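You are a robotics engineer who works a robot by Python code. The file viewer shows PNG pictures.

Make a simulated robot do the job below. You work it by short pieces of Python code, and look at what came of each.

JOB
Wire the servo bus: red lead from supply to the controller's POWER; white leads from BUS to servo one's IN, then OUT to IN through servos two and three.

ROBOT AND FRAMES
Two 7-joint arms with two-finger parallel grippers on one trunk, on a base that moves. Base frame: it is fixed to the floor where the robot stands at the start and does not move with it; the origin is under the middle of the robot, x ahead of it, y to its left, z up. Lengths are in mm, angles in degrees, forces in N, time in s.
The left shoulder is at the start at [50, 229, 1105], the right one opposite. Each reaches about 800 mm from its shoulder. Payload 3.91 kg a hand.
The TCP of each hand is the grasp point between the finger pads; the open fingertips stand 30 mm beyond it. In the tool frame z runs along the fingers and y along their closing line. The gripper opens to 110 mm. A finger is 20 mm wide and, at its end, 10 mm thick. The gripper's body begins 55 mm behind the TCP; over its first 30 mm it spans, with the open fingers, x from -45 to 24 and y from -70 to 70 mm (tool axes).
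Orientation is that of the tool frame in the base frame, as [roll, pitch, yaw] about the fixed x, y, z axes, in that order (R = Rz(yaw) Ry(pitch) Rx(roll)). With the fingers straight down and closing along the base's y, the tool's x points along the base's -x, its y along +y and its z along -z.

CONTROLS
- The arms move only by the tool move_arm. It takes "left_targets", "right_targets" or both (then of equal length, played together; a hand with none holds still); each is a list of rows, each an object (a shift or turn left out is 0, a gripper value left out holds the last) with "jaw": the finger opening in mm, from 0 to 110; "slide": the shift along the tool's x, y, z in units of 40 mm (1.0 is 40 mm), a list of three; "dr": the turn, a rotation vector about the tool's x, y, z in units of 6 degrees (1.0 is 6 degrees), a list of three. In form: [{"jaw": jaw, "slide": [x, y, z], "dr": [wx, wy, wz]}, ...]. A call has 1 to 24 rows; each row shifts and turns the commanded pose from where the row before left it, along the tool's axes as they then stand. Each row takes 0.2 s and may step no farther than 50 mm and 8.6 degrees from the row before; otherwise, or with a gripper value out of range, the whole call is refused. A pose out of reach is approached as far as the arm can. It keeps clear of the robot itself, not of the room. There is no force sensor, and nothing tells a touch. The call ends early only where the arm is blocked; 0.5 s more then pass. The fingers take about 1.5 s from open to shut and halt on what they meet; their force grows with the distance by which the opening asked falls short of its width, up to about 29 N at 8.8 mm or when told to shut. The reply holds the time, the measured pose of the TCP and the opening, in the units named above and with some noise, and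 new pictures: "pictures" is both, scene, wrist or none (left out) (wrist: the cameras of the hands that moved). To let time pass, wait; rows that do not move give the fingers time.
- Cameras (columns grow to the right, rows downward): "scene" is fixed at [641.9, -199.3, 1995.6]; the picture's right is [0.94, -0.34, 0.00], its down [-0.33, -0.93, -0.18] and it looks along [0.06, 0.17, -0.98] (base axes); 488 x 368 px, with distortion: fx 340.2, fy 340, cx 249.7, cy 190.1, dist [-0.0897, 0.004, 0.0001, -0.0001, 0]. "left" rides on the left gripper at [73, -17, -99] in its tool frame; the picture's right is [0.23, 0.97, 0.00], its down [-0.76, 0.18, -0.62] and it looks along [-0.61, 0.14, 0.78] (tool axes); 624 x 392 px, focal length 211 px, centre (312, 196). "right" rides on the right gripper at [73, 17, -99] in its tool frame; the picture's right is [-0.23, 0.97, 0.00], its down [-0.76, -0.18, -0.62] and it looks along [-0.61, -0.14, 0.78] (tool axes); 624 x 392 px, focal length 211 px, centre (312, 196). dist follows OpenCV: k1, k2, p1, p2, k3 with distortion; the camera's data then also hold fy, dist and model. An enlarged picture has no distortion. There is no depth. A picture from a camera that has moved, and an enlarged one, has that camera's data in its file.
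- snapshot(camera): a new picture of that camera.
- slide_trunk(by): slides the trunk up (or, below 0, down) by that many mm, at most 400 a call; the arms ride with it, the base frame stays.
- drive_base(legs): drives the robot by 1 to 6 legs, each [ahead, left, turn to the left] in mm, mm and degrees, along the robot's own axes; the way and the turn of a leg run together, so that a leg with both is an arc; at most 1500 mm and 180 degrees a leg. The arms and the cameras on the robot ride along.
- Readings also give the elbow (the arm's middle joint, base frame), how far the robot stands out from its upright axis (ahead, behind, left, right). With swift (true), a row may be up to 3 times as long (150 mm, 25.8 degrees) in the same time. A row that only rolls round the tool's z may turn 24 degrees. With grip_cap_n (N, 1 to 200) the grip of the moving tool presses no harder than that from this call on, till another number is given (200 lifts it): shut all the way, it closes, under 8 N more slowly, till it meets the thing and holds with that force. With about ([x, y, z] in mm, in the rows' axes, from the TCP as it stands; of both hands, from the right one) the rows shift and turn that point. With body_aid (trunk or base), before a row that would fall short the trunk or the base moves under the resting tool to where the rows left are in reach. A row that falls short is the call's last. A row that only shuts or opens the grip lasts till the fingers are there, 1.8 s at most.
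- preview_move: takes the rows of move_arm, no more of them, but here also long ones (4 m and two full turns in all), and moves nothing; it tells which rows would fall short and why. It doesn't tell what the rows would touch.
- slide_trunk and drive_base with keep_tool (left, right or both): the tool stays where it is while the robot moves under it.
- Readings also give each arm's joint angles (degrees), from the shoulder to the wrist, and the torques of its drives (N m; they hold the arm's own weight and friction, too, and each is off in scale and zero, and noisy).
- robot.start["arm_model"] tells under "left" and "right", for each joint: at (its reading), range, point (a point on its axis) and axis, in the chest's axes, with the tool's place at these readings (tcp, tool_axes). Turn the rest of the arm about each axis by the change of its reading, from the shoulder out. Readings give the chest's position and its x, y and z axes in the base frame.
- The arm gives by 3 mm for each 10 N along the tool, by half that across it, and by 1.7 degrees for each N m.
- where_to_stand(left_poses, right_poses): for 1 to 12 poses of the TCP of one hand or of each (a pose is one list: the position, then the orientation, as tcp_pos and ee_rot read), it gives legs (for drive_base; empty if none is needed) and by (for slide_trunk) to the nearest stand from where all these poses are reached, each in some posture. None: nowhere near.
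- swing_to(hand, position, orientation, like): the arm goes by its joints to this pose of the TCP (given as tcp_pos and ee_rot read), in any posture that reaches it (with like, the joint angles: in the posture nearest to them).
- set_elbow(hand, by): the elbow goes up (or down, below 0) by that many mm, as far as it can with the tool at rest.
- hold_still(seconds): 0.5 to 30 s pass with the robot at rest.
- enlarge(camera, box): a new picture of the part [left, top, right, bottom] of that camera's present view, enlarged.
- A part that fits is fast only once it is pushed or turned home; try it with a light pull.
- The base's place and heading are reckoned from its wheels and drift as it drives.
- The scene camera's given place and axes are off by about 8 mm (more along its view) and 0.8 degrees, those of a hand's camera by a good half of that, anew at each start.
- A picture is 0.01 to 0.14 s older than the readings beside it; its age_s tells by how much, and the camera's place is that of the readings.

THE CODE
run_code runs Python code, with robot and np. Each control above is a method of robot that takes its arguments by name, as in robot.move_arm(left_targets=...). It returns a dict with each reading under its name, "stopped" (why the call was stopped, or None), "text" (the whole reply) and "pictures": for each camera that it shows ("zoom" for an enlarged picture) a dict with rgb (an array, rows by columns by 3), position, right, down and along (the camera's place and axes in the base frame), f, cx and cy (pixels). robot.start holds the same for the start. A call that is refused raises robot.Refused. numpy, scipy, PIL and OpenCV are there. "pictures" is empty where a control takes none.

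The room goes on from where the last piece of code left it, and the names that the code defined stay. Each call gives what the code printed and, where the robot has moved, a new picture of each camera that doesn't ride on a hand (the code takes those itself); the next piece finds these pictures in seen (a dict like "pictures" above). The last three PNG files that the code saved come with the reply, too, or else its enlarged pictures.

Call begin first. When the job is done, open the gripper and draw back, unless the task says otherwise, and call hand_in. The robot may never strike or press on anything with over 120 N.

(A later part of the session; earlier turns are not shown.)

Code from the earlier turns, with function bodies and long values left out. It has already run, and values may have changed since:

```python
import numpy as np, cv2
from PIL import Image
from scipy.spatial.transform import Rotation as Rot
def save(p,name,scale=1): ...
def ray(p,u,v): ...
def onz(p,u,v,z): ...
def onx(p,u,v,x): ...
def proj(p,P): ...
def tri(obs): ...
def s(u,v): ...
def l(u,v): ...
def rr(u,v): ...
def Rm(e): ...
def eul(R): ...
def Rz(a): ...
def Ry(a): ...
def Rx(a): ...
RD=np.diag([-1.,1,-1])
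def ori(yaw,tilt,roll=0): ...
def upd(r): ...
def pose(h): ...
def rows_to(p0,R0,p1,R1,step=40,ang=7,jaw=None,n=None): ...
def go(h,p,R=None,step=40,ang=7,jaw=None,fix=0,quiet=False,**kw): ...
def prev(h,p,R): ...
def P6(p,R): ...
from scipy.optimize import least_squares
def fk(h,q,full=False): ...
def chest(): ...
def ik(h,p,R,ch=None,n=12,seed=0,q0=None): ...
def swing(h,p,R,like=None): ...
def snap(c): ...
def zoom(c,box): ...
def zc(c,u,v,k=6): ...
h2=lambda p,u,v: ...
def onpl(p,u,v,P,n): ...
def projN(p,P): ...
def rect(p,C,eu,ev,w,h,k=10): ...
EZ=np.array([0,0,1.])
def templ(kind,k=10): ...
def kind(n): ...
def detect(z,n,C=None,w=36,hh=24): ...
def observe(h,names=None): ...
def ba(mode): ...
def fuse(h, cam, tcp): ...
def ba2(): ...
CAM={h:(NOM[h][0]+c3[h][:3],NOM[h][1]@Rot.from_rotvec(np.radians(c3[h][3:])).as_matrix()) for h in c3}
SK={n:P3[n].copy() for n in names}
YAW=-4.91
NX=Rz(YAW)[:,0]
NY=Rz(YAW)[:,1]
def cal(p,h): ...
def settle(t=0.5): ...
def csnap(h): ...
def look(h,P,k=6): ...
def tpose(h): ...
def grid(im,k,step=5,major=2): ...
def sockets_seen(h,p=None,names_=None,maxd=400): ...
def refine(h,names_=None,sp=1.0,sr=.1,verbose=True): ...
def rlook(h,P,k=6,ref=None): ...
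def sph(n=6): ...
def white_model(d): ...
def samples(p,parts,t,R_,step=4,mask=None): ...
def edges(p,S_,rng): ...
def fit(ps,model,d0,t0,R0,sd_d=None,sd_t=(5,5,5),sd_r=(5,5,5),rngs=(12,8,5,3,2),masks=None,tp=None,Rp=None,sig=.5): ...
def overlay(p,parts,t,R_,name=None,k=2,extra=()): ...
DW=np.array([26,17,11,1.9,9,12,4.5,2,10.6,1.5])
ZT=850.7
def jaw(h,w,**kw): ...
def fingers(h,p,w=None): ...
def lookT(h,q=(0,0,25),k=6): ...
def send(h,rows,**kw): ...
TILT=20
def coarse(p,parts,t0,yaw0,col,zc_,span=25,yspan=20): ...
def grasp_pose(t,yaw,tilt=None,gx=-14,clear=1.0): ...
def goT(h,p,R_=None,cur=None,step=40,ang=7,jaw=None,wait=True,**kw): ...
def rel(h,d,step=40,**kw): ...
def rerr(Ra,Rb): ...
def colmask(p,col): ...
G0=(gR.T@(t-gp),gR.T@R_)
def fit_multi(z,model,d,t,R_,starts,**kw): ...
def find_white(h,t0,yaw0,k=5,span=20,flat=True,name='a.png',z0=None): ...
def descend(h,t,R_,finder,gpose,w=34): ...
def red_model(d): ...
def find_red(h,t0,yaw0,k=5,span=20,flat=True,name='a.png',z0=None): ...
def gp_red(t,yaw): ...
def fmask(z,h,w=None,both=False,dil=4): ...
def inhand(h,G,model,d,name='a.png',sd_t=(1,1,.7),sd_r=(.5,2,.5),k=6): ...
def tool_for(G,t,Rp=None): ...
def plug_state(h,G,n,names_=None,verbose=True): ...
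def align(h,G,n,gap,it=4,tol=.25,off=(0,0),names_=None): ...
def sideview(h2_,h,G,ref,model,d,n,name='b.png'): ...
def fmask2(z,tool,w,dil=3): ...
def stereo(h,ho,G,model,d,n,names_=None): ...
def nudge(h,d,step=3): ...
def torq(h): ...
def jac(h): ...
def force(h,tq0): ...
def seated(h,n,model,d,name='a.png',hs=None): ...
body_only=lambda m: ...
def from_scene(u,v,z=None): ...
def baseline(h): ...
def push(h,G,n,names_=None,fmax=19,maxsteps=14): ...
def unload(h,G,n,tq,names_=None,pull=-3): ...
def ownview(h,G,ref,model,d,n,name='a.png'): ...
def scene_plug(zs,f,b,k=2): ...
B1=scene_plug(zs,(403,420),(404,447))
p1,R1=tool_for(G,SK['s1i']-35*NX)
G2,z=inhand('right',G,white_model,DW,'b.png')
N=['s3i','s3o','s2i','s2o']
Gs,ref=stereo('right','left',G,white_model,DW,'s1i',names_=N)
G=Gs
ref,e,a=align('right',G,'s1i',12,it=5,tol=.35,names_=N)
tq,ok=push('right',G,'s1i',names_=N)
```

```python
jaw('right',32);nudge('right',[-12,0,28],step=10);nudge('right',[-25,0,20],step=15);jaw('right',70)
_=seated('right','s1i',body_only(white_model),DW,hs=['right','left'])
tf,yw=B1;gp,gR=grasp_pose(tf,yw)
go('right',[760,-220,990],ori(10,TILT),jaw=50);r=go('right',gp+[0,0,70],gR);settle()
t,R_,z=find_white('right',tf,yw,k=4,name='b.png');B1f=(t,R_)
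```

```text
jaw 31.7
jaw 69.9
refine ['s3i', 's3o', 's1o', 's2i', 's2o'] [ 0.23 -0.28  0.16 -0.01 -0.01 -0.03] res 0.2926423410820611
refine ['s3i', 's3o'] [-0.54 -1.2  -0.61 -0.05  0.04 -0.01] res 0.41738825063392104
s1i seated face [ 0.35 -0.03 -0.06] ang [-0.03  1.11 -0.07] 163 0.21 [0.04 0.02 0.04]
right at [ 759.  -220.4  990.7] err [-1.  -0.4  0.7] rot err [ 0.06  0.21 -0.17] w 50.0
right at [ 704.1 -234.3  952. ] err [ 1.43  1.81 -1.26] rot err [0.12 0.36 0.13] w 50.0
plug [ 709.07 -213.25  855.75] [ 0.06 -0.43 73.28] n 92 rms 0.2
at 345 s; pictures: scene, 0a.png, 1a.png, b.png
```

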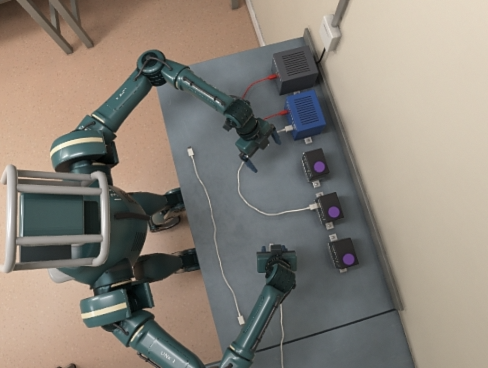

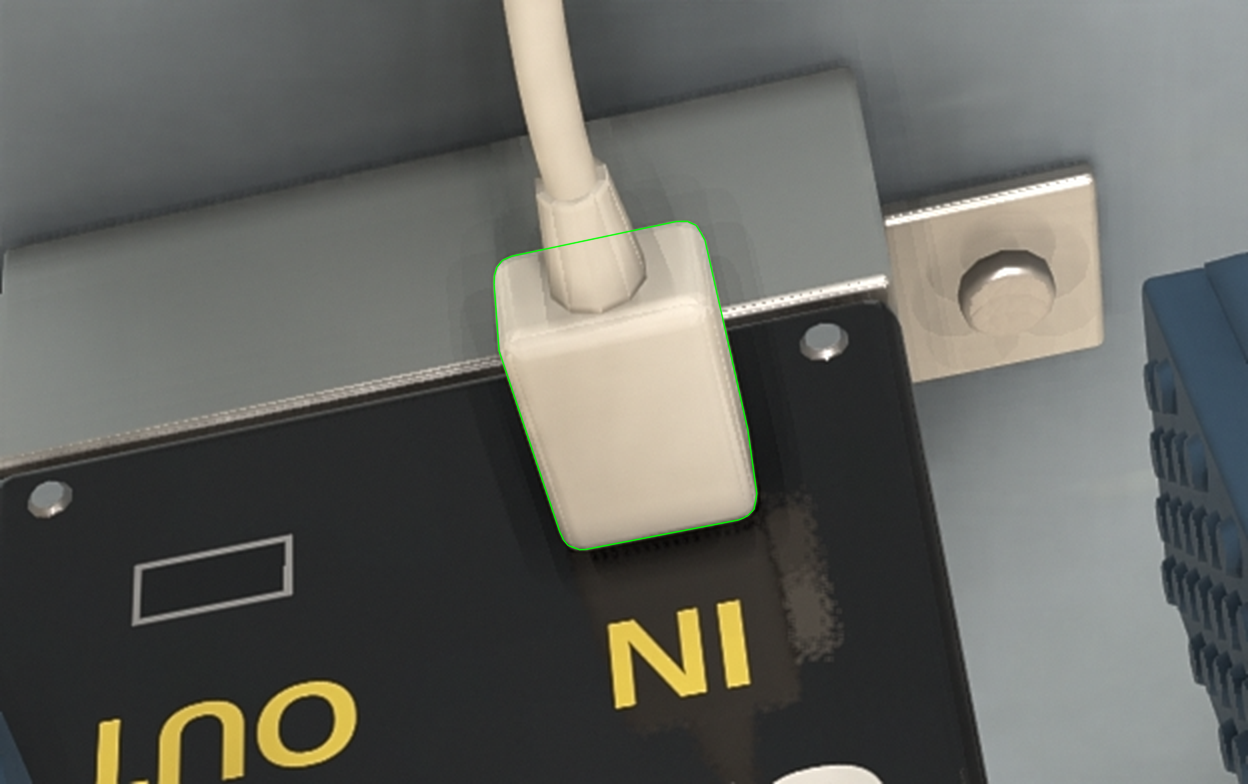

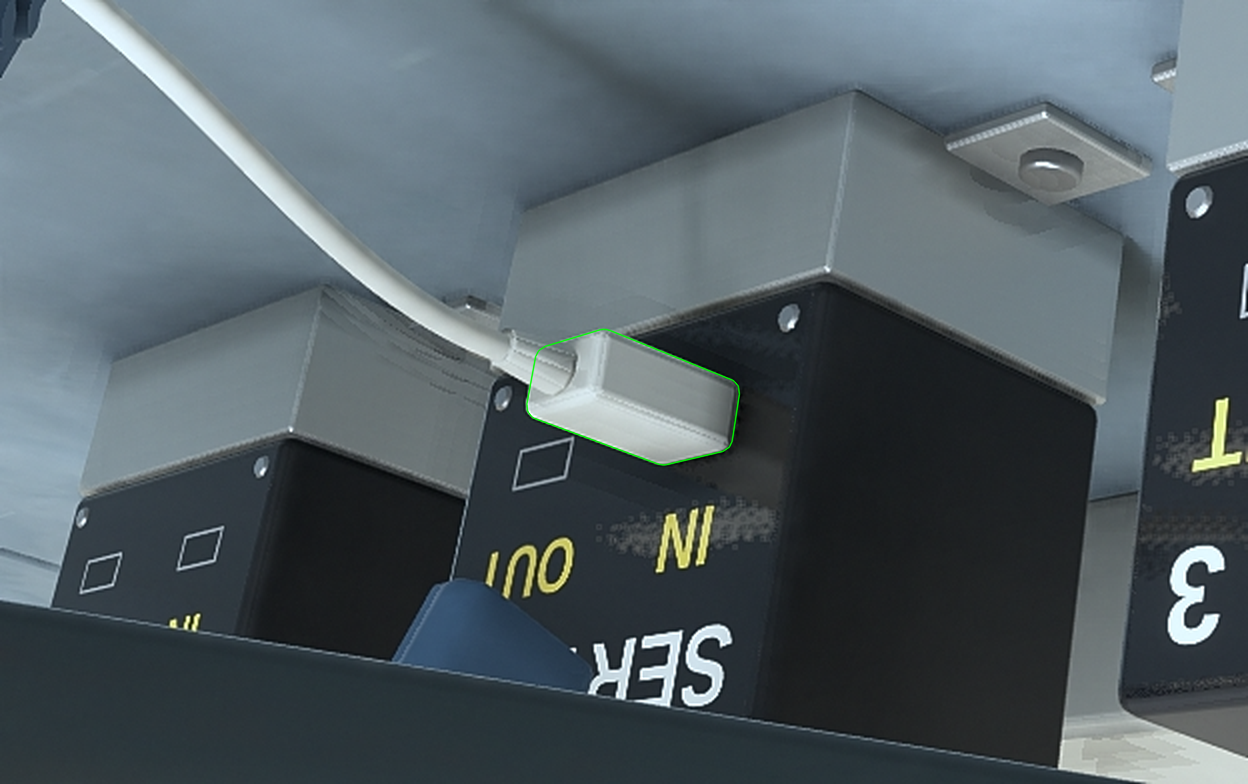

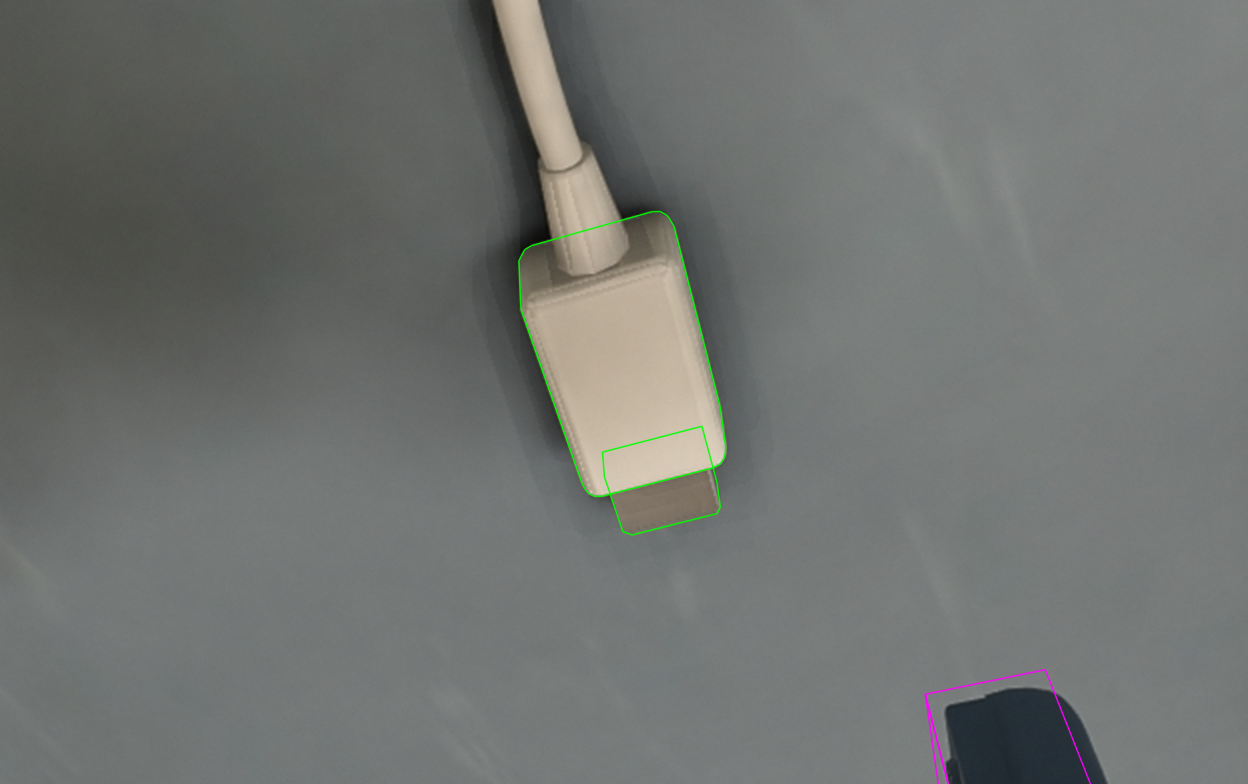

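```python
t,R_,G=descend('right',*B1f,find_white,grasp_pose)
jaw('right',0)
G=(np.array([G[0][0],.6,G[0][2]]),G[1])
G1,z=inhand('right',G,white_model,DW,'b.png');G=G1
rel('right',[5,5,42],step=12);settle()
goT('right',[775,-205,928],ori(15,TILT),step=12,ang=5)
p1,R1=tool_for(G,SK['s1o']-45*NX);goT('right',p1,R1,step=10,ang=4)
G2,z=inhand('right',G,white_model,DW,'b.png')
save(csnap('right'),'a.png',2)
```

```text
plug [ 708.06 -213.04  855.93] [ 0.27 -0.6  73.43] n 117 rms 0.21
to go [ -0.04  -0.15 -13.07] [ 0.11  0.13 -0.04]
plug [ 708.22 -213.46  855.31] [ 0.15 -0.43 73.4 ] n 118 rms 0.22
to go [ 0.85  0.14 -1.86] [0.15 0.14 0.01]
plug [ 708.78 -213.    855.3 ] [ 0.13 -0.37 73.37] n 118 rms 0.23
left over [0.66 0.1  0.23]
jaw 16.2
in hand [-14.06   0.98  33.72] shift [ 0.18  0.38 -0.08] turn [ 0.14 -0.33  1.3 ] n 79 rms 0.34 sd [0.26 0.07 0.2  0.23 0.19 0.09]
in hand [-14.05   0.66  33.78] shift [-0.   -0.32 -0.05] turn [-0.25 -0.   -0.68] n 80 rms 0.28 sd [0.25 0.06 0.2  0.19 0.18 0.08]
at 359 s; pictures: scene, b.png, a.png
```

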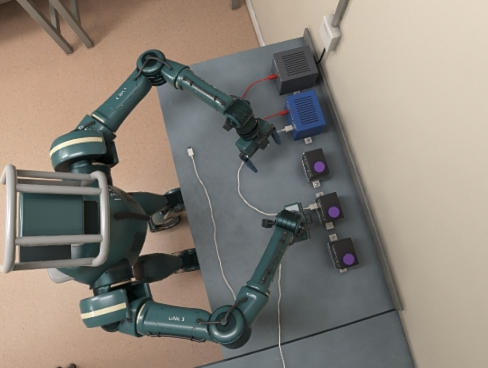

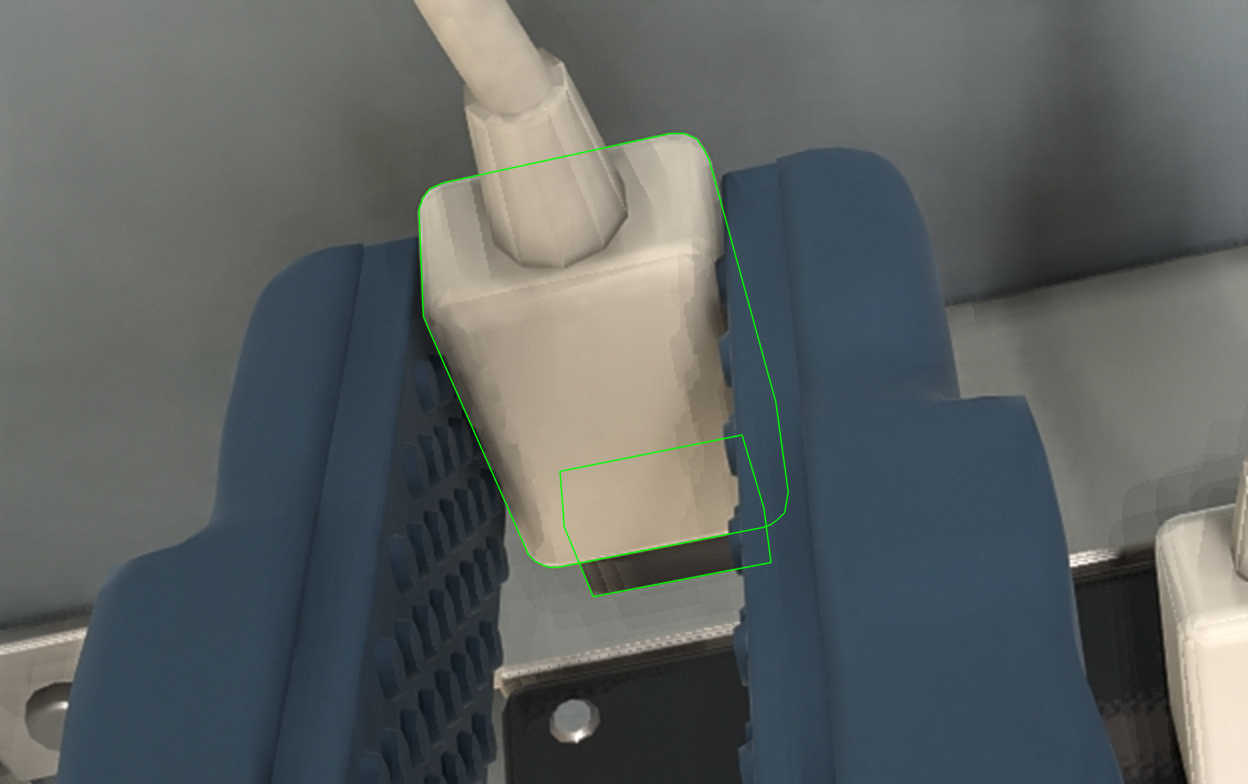

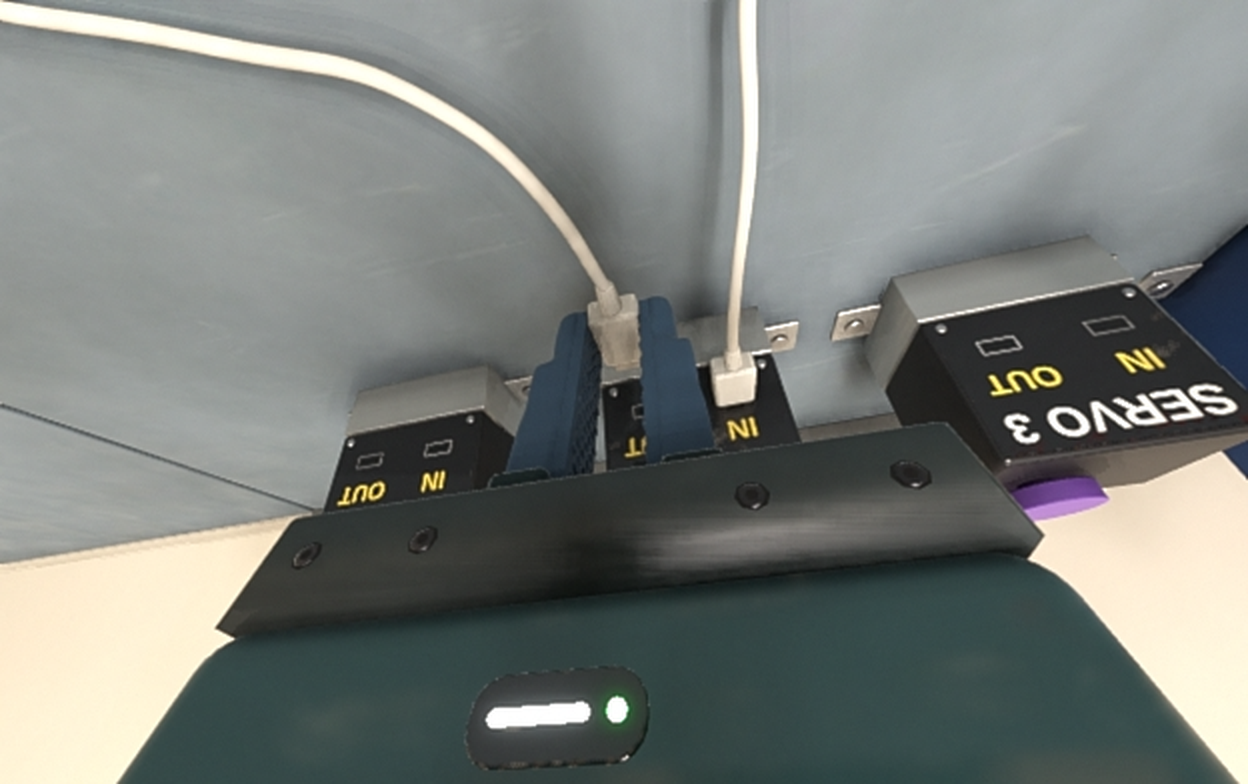

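```python
def corr(G,d=(-.9,.1,.45)): return (G[0]+G[1]@np.array(d),G[1])
G=corr(G2);N=['s3i','s3o','s2i','s2o']
ref,e,a=align('right',G,'s1o',20,it=1,names_=N)
G3,z=inhand('right',G2,white_model,DW,'c.png');G=corr(G3)
ref,e,a=align('right',G,'s1o',12,it=5,tol=.35,names_=N)
zz=sideview('left','right',G,ref,white_model,DW,'s1o')
ownview('right',G,ref,white_model,DW,'s1o')
```

```text
s1o nsock 4 face [-46.28   0.39   0.38] tip [-37.28   0.27   0.37] ang [ 0.01  0.04 -0.75] | read [0.02 0.94 1.19]
s1o nsock 4 face [-19.65  -0.63  -0.31] tip [-10.65  -0.67  -0.25] ang [-0.14 -0.37 -0.27] | read [-0.3   0.62  0.24]
in hand [-14.38   0.75  33.48] shift [0.22 0.08 0.39] turn [ 0.26 -1.77  0.35] n 72 rms 0.4 sd [0.33 0.08 0.27 0.25 0.23 0.09]
s1o nsock 4 face [-19.45  -0.56   0.06] tip [-10.46  -0.54   0.39] ang [ 0.11 -2.14  0.08] | read [-0.3   0.62  0.24]
s1o nsock 4 face [-12.49   1.03  -0.83] tip [-3.49  1.05 -0.9 ] ang [0.04 0.47 0.11] | read [1.87 0.   0.07]
s1o nsock 4 face [-11.2   -1.07  -0.16] tip [-2.2  -1.05 -0.15] ang [-0.09 -0.03  0.11] | read [1.04 0.65 0.49]
s1o nsock 4 face [-11.89   0.16   0.85] tip [-2.89  0.18  0.85] ang [-0.09 -0.02  0.12] | read [0.79 0.95 0.08]
s1o nsock 4 face [-11.99   0.08  -0.23] tip [-2.99  0.02 -0.23] ang [-0.08 -0.05 -0.37] | read [0.76 0.23 1.38]
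refine ['s3i', 's3o'] [-0.34 -0.48 -0.07 -0.05  0.01  0.  ] res 0.38664803124485203
at 366 s; pictures: scene, c.png, b.png, a.png
```

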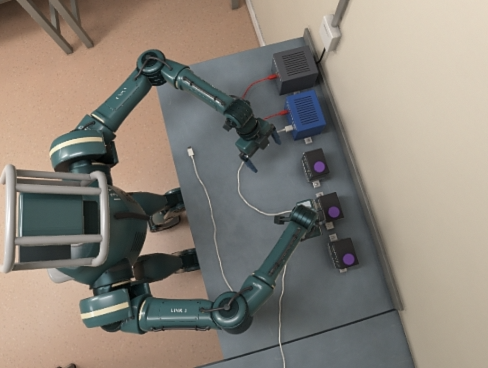

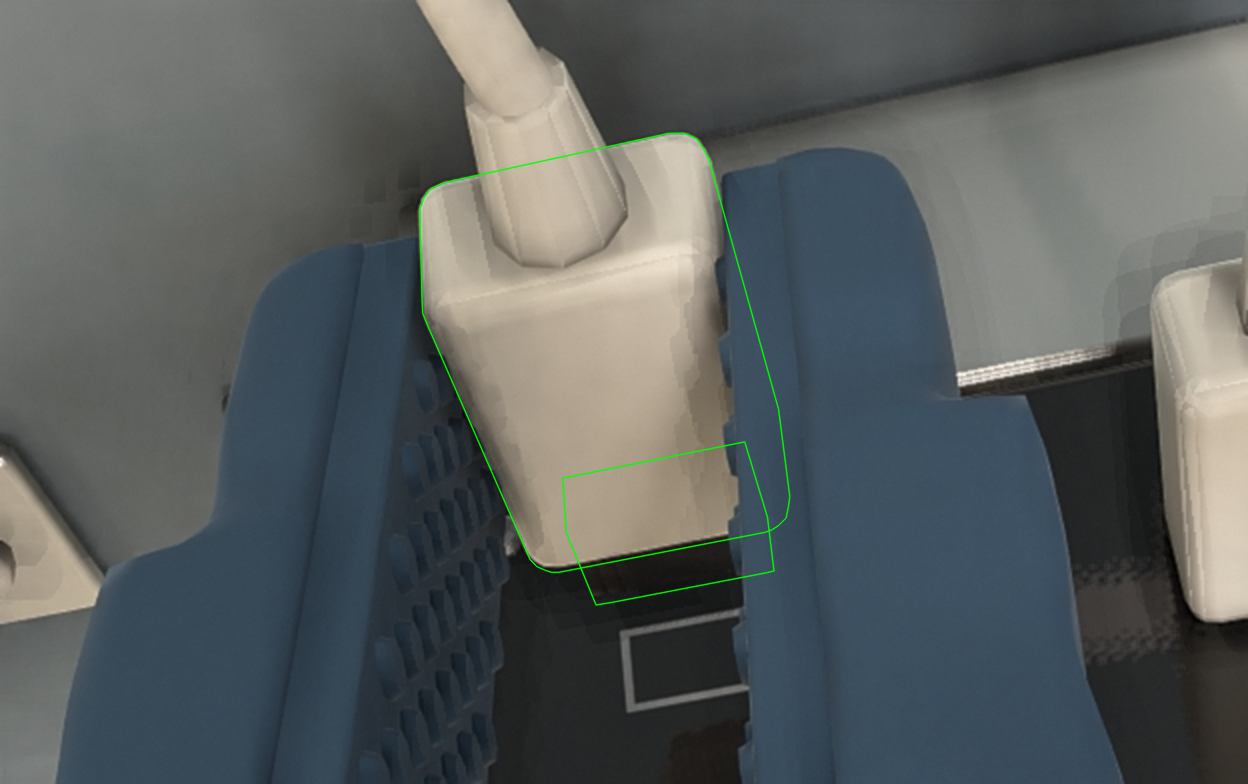

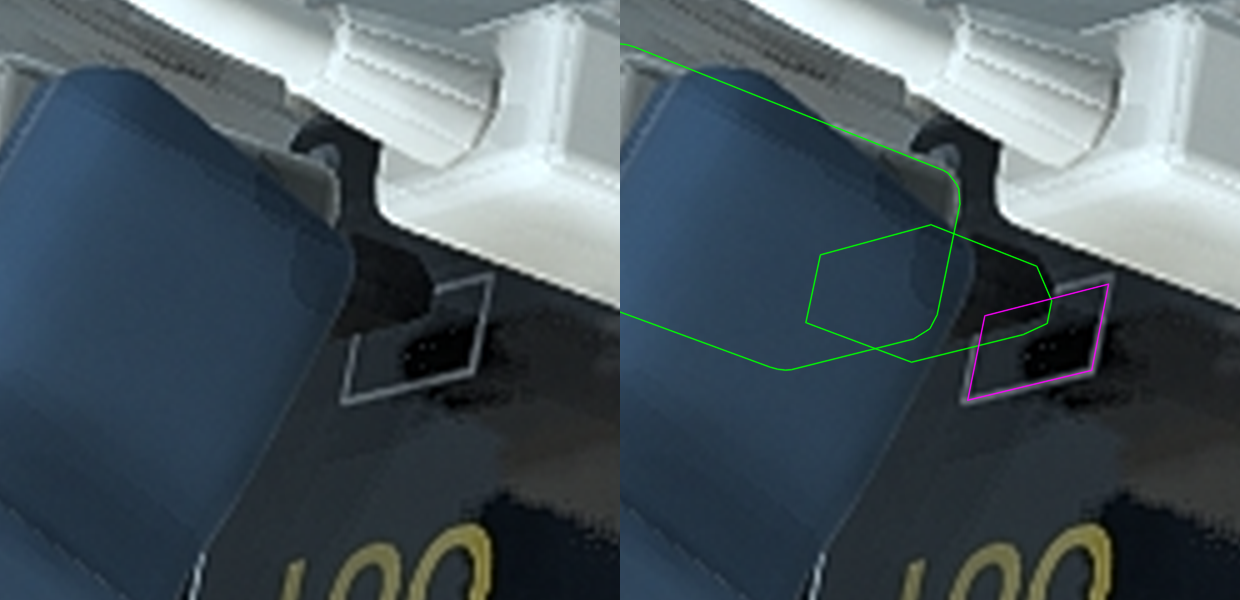

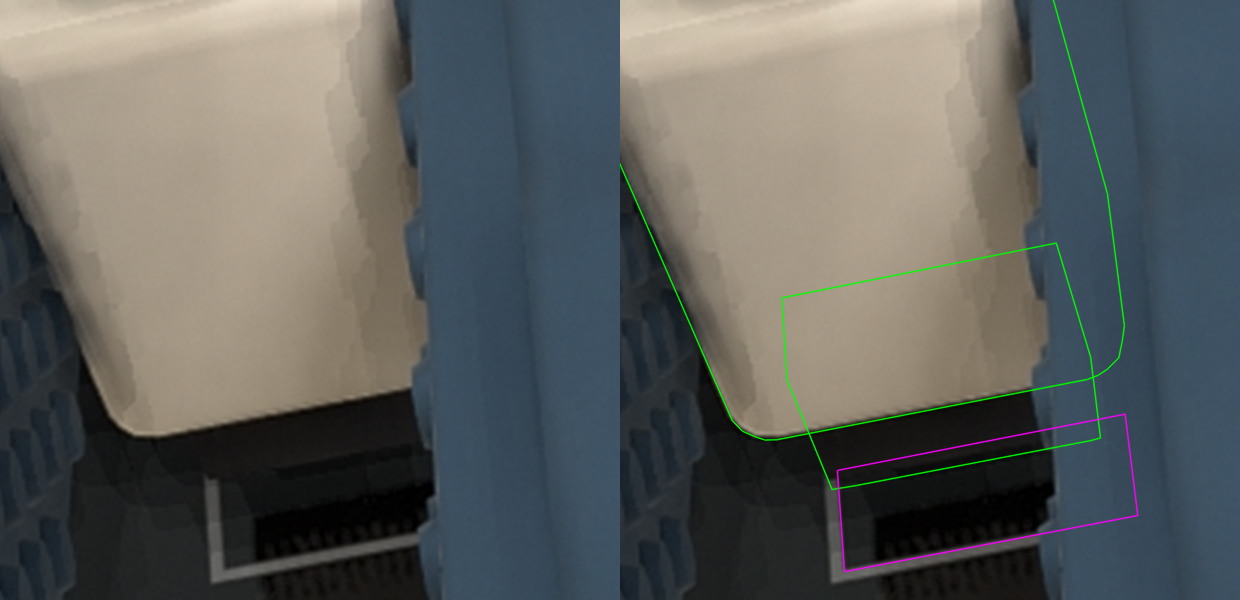

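```python
GN=(RD.T@Ry(TILT))  # nominal plug axes in the tool frame
print(np.degrees(Rot.from_matrix(GN.T@G2[1]).as_rotvec()),np.degrees(Rot.from_matrix(GN.T@G0[1]).as_rotvec()))
G=corr((G2[0],GN@Rz(.3)))
ref,e,a=align('right',G,'s1o',12,it=6,tol=.4,names_=N)
zz=sideview('left','right',G,ref,white_model,DW,'s1o')
ownview('right',G,ref,white_model,DW,'s1o')
```

```text
[-0.26 -0.77  0.58] [ 0.19 -0.3   0.  ]
s1o nsock 4 face [-12.16  -0.02  -0.54] tip [-3.17 -0.18 -0.93] ang [-0.06  2.48 -1.  ] | read [0.72 0.27 1.44]
s1o nsock 4 face [-11.82   0.45  -0.15] tip [-2.82  0.43 -0.17] ang [ 0.16  0.14 -0.12] | read [0.95 0.61 1.  ]
s1o nsock 4 face [-12.21  -0.78   0.79] tip [-3.21 -0.74  0.82] ang [ 0.03 -0.19  0.27] | read [-0.09  0.5   0.  ]
s1o nsock 4 face [-11.87   0.54  -1.03] tip [-2.87  0.51 -1.01] ang [ 0.02 -0.14 -0.21] | read [-0.01  0.81  0.5 ]
s1o nsock 4 face [-12.08  -0.45   0.03] tip [-3.08 -0.48  0.06] ang [ 0.03 -0.14 -0.22] | read [0.83 0.36 0.03]
s1o nsock 4 face [-12.76   0.17  -0.17] tip [-3.76  0.21 -0.22] ang [0.16 0.32 0.27] | read [0.85 0.37 0.05]
refine ['s3i', 's3o'] [-0.35 -0.52 -0.14 -0.05  0.02 -0.  ] res 0.37914967203523003
at 371 s; pictures: scene, b.png, a.png
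```

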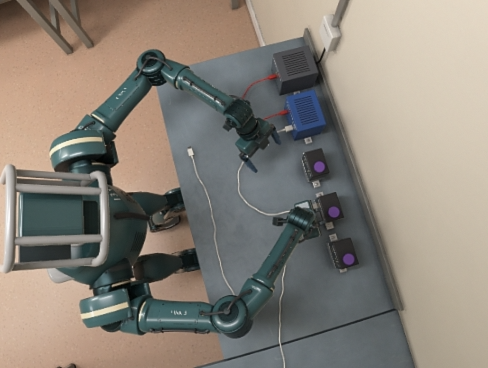

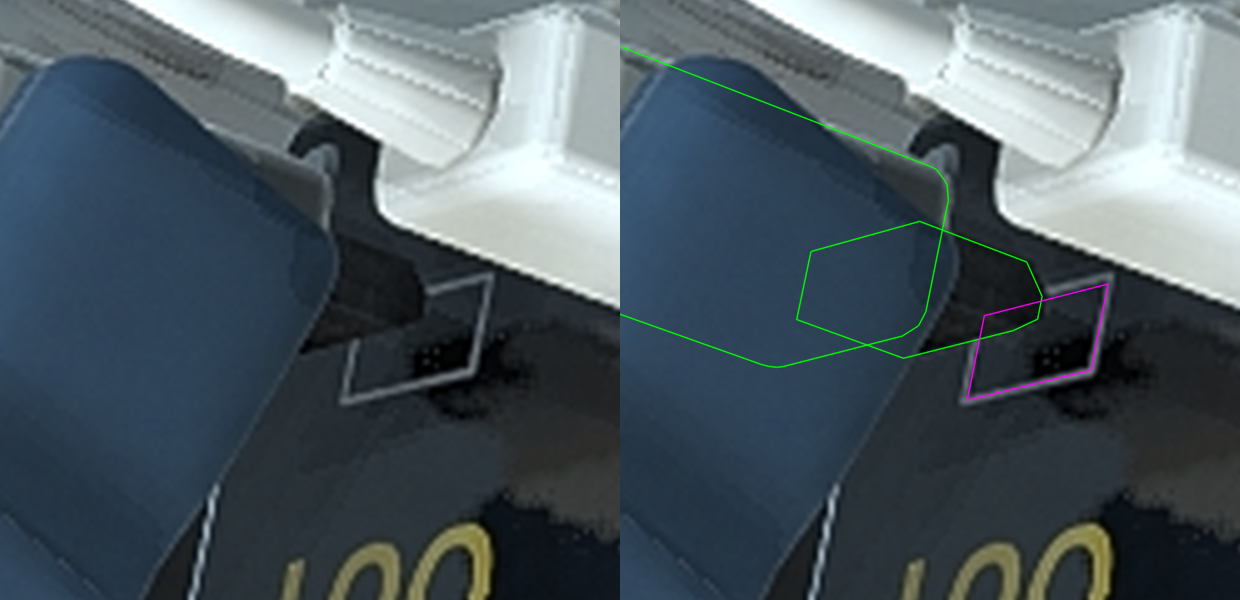

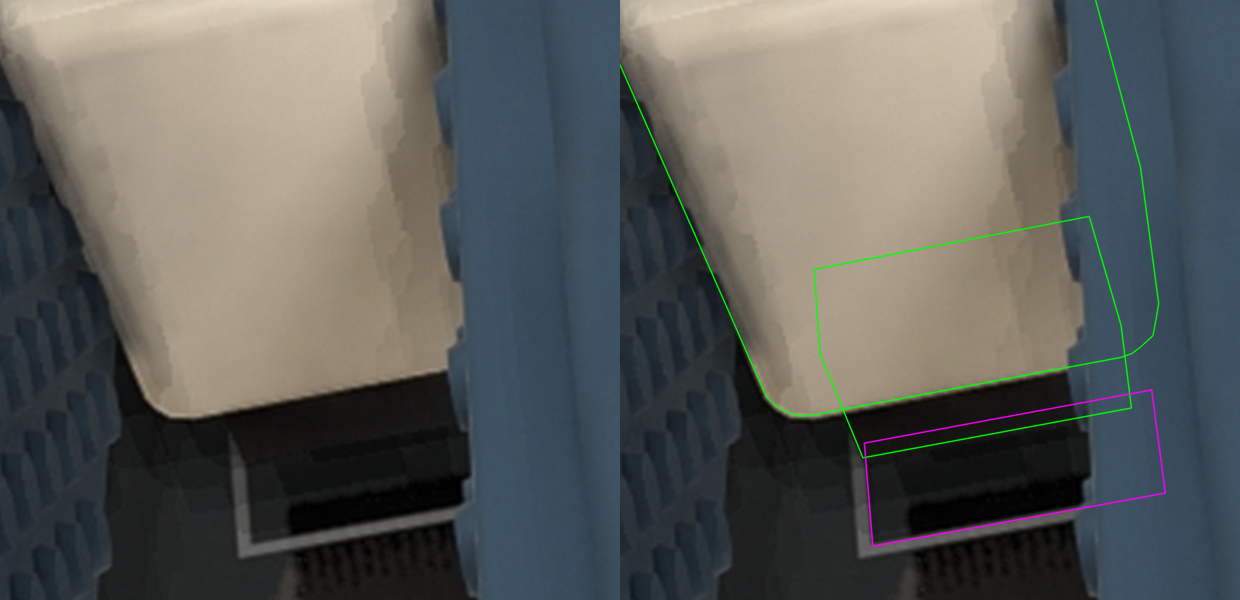

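```python
tq,ok=push('right',G,'s1o',names_=N);print(ok)
if ok:
    e=unload('right',G,'s1o',tq,names_=N)
    assert e[0]>-1
    jaw('right',26);nudge('right',[-10,0,30],step=8);nudge('right',[-27,0,20],step=15);jaw('right',70)
    _=seated('right','s1o',body_only(white_model),DW,hs=['right'])
```

```text
3 ns 4 face [-9.49  0.15 -0.2 ] ang [0.16 0.24 0.29] F [-0.14  0.21  0.05]
5 ns 4 face [-8.13  0.87  0.07] ang [0.12 0.41 0.24] F [1.58 0.91 0.32]
7 ns 4 face [-6.64  0.53  0.09] ang [-0.07  0.51  0.23] F [4.95 1.47 0.32]
9 ns 4 face [-5.89  0.33  0.11] ang [-0.11  0.69  0.26] F [ 6.5   1.69 -0.24]
11 ns 4 face [-5.16  0.27  0.11] ang [-0.11  0.69  0.33] F [ 8.75  1.56 -0.95]
13 ns 4 face [-3.92  0.33  0.15] ang [-0.18  0.99  0.21] F [12.7   2.76 -1.17]
15 ns 4 face [-0.02  0.3   0.07] ang [-0.08  0.61  0.27] F [ 9.01  1.62 -2.21]
17 ns 4 face [0.04 0.29 0.1 ] ang [-0.08  1.03  0.39] F [13.03  1.38 -1.14]
19 ns 4 face [0.05 0.32 0.12] ang [-0.19  1.15  0.34] F [15.96  2.76 -1.17]
21 ns 4 face [0.07 0.3  0.14] ang [-0.23  1.54  0.38] F [20.07  3.06 -1.19]
True
back: face [0.1  0.31 0.09] F [10.84  1.73 -0.58]
back: face [0.07 0.29 0.04] F [-2.8   0.16  0.48]
rest: face [0.06 0.31 0.04] F [-0.25  0.05 -0.17]
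jaw 25.6
jaw 70.4
refine ['s3i', 's3o', 's2i', 's2o'] [-0.3  -0.92  0.23  0.07 -0.01 -0.  ] res 0.23872842559335972
s1o seated face [0.18 0.25 0.04] ang [-0.03  0.47  0.05] 106 0.13 [0.22 0.03 0.17]
at 393 s; pictures: scene, 0a.png
```

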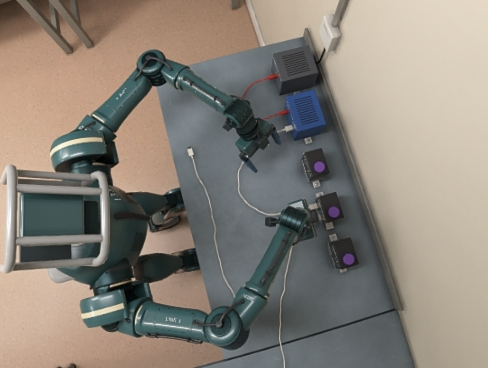

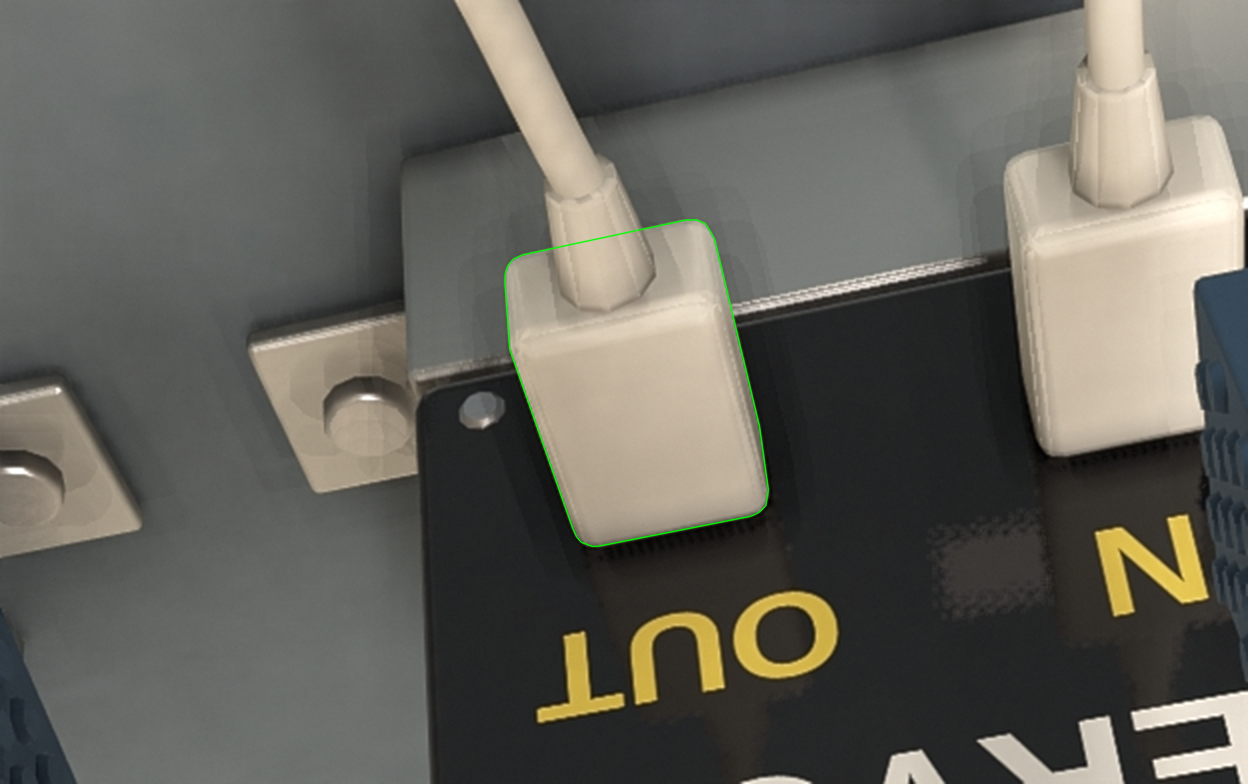

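```python
go('right',[770,-290,960],ori(YAW,TILT),jaw=110);settle()
ref=refine('right',['s2i','s2o','s3i','s3o'],sr=.05)
LM={}
def feat(im):
    g=im[...,0].astype(np.float32)+im[...,1]-im[...,2];return g
def detect_lm(z,n):
    C,T_=LM[n];hh,w=T_.shape
    im=rect(z,C,-NY,-EZ,w/10+8,hh/10+8);m=cv2.matchTemplate(feat(im),T_,cv2.TM_CCOEFF_NORMED)
    j,i=np.unravel_index(m.argmax(),m.shape)
    if not(0<i<m.shape[1]-1 and 0<j<m.shape[0]-1): return None,0,im
    di=.5*(m[j,i-1]-m[j,i+1])/(m[j,i-1]-2*m[j,i]+m[j,i+1]);dj=.5*(m[j-1,i]-m[j+1,i])/(m[j-1,i]-2*m[j,i]+m[j+1,i])
    return C-NY*(i+di-(m.shape[1]-1)/2)/10-EZ*(j+dj-(m.shape[0]-1)/2)/10,m.max(),im
TP={}
for k_,n,w in(('i','s2i',16),('o','s2o',28)):
    z=rlook('right',SK[n]+[0,0,8],ref=ref);Q,sc_,_=detect(z,n);print(n,Q-SK[n],sc_)
    im=rect(z,Q+[0,0,18],-NY,-EZ,w,13);TP[k_]=im
    for sv in('s1','s2','s3'): LM['L'+sv+k_]=(SK[sv+k_]+[0,0,18],feat(im))
Image.fromarray(np.hstack([TP['i'],TP['o']])).save('b.png')
def PT(n): return SK[n] if n in SK else LM[n][0]
def sockets_seen(h,p=None,names_=None,maxd=420):
    p=p or csnap(h);out=[]
    for n in (names_ or SK):
        P_=PT(n)
        if (P_-p['position'])@p['along']<30 or np.linalg.norm(P_-p['position'])>maxd: continue
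        u,v=projN(p,P_)
        if not(10<u<614 and 10<v<255): continue
        z=cal(zc(h,u,v,6 if n in SK else 5),h);Q,sc,im=detect(z,n) if n in SK else detect_lm(z,n)
        if sc>(0.78 if n in SK else .93): out.append((n,(projN(z,Q)-[z['cx'],z['cy']])/z['f'],sc,Q))
    return p,out
def refine(h,names_=None,sp=1.0,sr=.1,verbose=True):
    p,ob=sockets_seen(h,None,names_)
    t0=p['position'];M0=np.array([p['right'],p['down'],p['along']]).T
    def f(x):
        M=Rot.from_rotvec(np.radians(x[3:])).as_matrix()@M0;out=[]
        for n,xy,sc,Q in ob:
            q=M.T@(PT(n)-t0-x[:3]);out+=list((q[:2]/q[2]-xy)/0.0002)
        return np.r_[out,x[:3]/sp,x[3:]/sr]
    s_=least_squares(f,np.zeros(6));x=s_.x
    M=Rot.from_rotvec(np.radians(x[3:])).as_matrix()@M0;t=t0+x[:3]
    if verbose: print('refine',[o[0] for o in ob],x,'res',abs(s_.fun[:-6]).max() if ob else None)
    RR=M@CAM[h][1].T
    return dict(position=t,right=M[:,0],down=M[:,1],along=M[:,2],tool=(t-RR@CAM[h][0],RR),nsock=len(ob))
ALL=['s2i','s2o','s3i','s3o']+list(LM)
_=refine('right',ALL,sr=.05);_=refine('right',['Ls1i','Ls1o'],sr=.05)
save(csnap('right'),'a.png',2)
go('right',[610,-620,1000],ori(-110,TILT),jaw=60);settle();pb=csnap('right');save(pb,'c.png',2)
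```

```text
right at [ 771.2 -289.9  961. ] err [1.2 0.1 1. ] rot err [0.1  0.09 0.24] w 110.3
refine ['s2i', 's2o', 's3o'] [-0.53  0.1  -0.91  0.    0.01  0.02] res 0.6040545788847662
s2i [0.   0.03 0.  ] 0.95609546
s2o [-0.   -0.02 -0.  ] 0.95608646
refine ['s2i', 's2o', 's3o', 'Ls2i', 'Ls2o', 'Ls3o'] [-0.9   0.2  -1.11 -0.01 -0.07  0.02] res 5.825177329334963
refine [] [0. 0. 0. 0. 0. 0.] res None
right at [ 608.2 -623.2 1000.7] err [-1.8 -3.2  0.7] rot err [ 0.06 -0.42  0.24] w 59.7
at 399 s; pictures: scene, b.png, a.png, c.png
```

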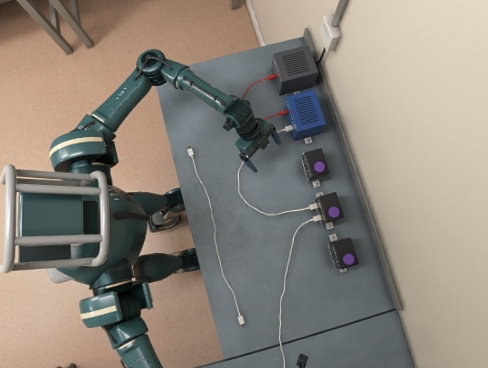

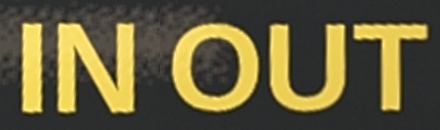

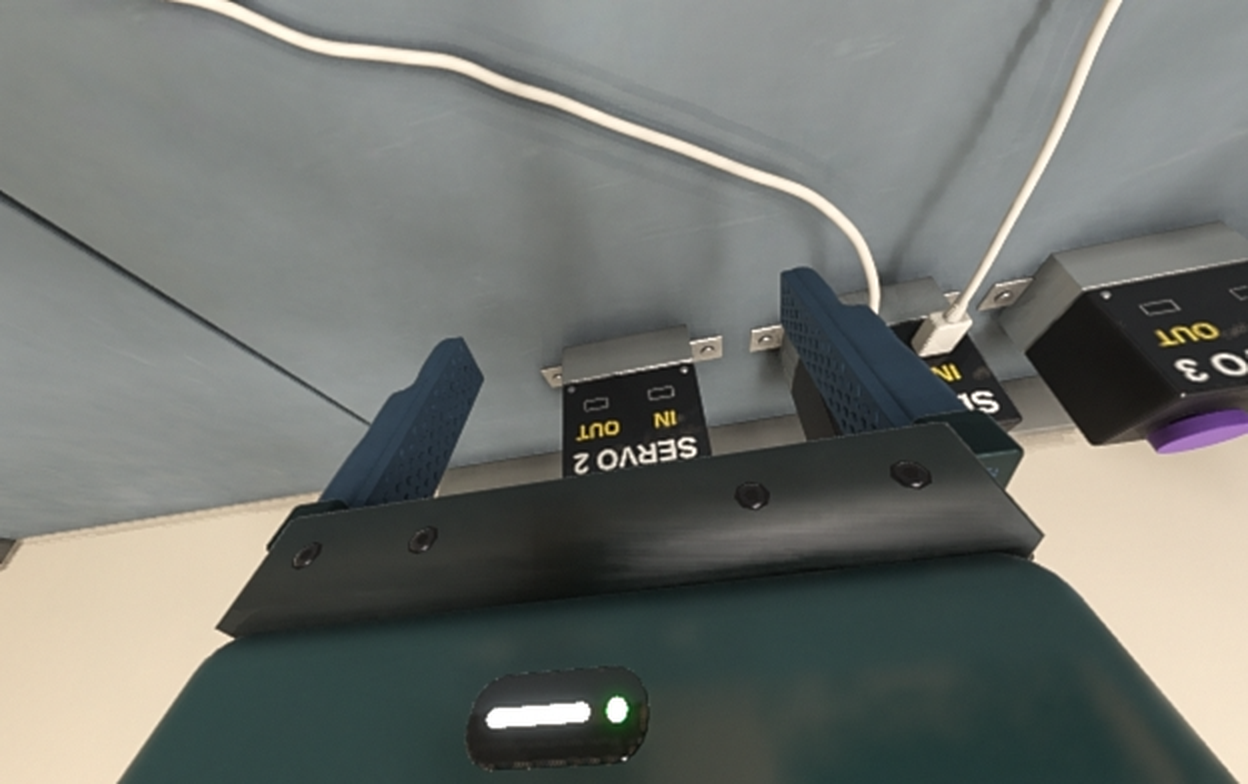

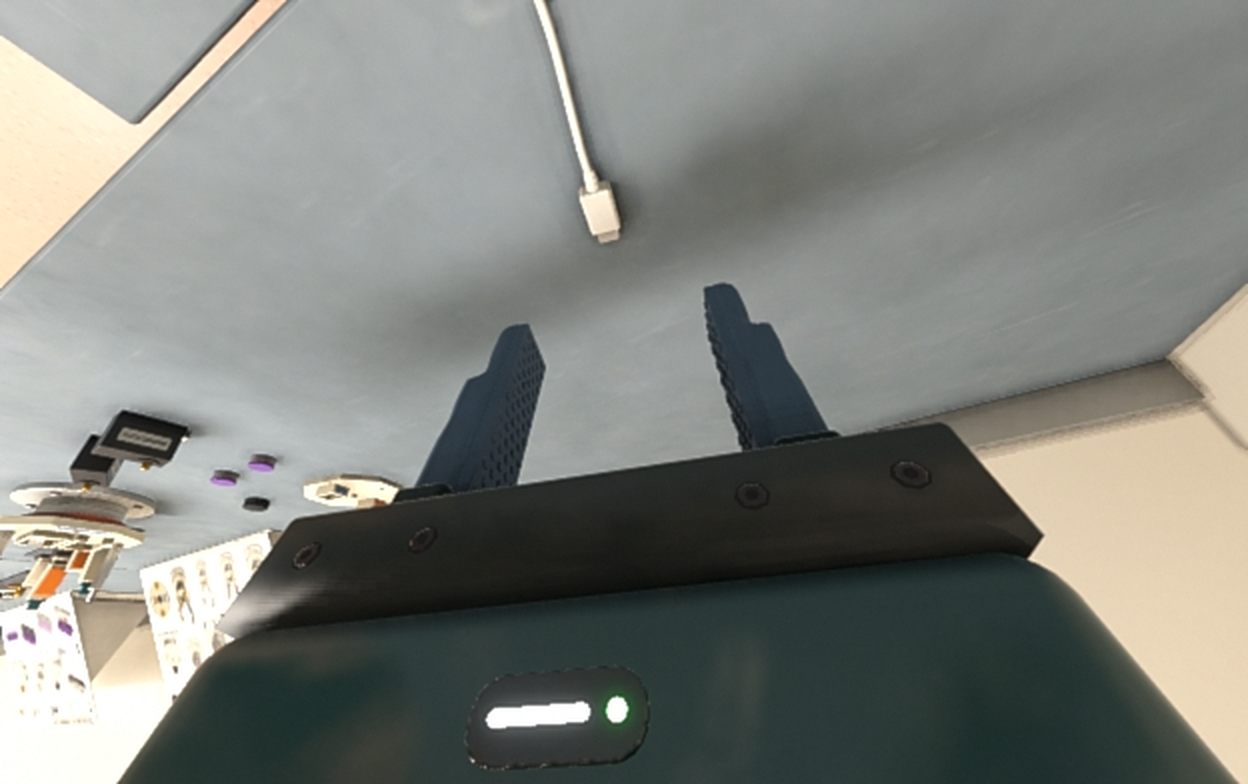

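```python
TCAM=ref['position'].copy()
tf=onz(*h2(pb,604,232),ZT+11);tb=onz(*h2(pb,596,192),ZT+11);yw=np.degrees(np.arctan2(*(tf-tb)[[1,0]]));print(tf,yw)
t,R_,z=find_white('right',tf,yw,k=5,span=8,name='b.png')
t,R_,G=descend('right',t,R_,find_white,grasp_pose)
jaw('right',0)
Gb=G;G=(np.array([G[0][0],.6,G[0][2]]),GN)
G1,z=inhand('right',G,white_model,DW,'b.png',sd_r=(.3,.5,.3));G=G1
goT('right',[610,-590,940],ori(-110,TILT),step=12)
goT('right',[590,-470,1040],ori(-120,TILT),step=15)
save(snap('scene'),'c.png',2)
```

```text
[ 582.06 -669.    861.7 ] -114.36911479518726
plug [ 582.53 -671.47  855.84] [   0.17    0.01 -108.75] n 92 rms 0.2
plug [ 582.32 -671.05  856.32] [   0.17   -0.41 -108.81] n 117 rms 0.16
to go [ -0.16  -0.64 -12.89] [ 0.05 -0.25 -0.21]
plug [ 581.95 -671.06  855.44] [   0.18   -0.24 -108.76] n 117 rms 0.14
to go [-0.86 -0.09 -0.92] [ 0.03 -0.15  0.27]
plug [ 582.02 -670.6   856.28] [   0.25   -0.2  -108.76] n 117 rms 0.14
left over [-0.54 -0.2   0.01]
jaw 15.9
in hand [-14.17   0.66  34.26] shift [ 0.46  0.06 -0.26] turn [ 0.09 -0.29  0.2 ] n 80 rms 0.24 sd [0.24 0.05 0.18 0.18 0.17 0.07]
at 411 s; pictures: scene, a.png, b.png, c.png
```

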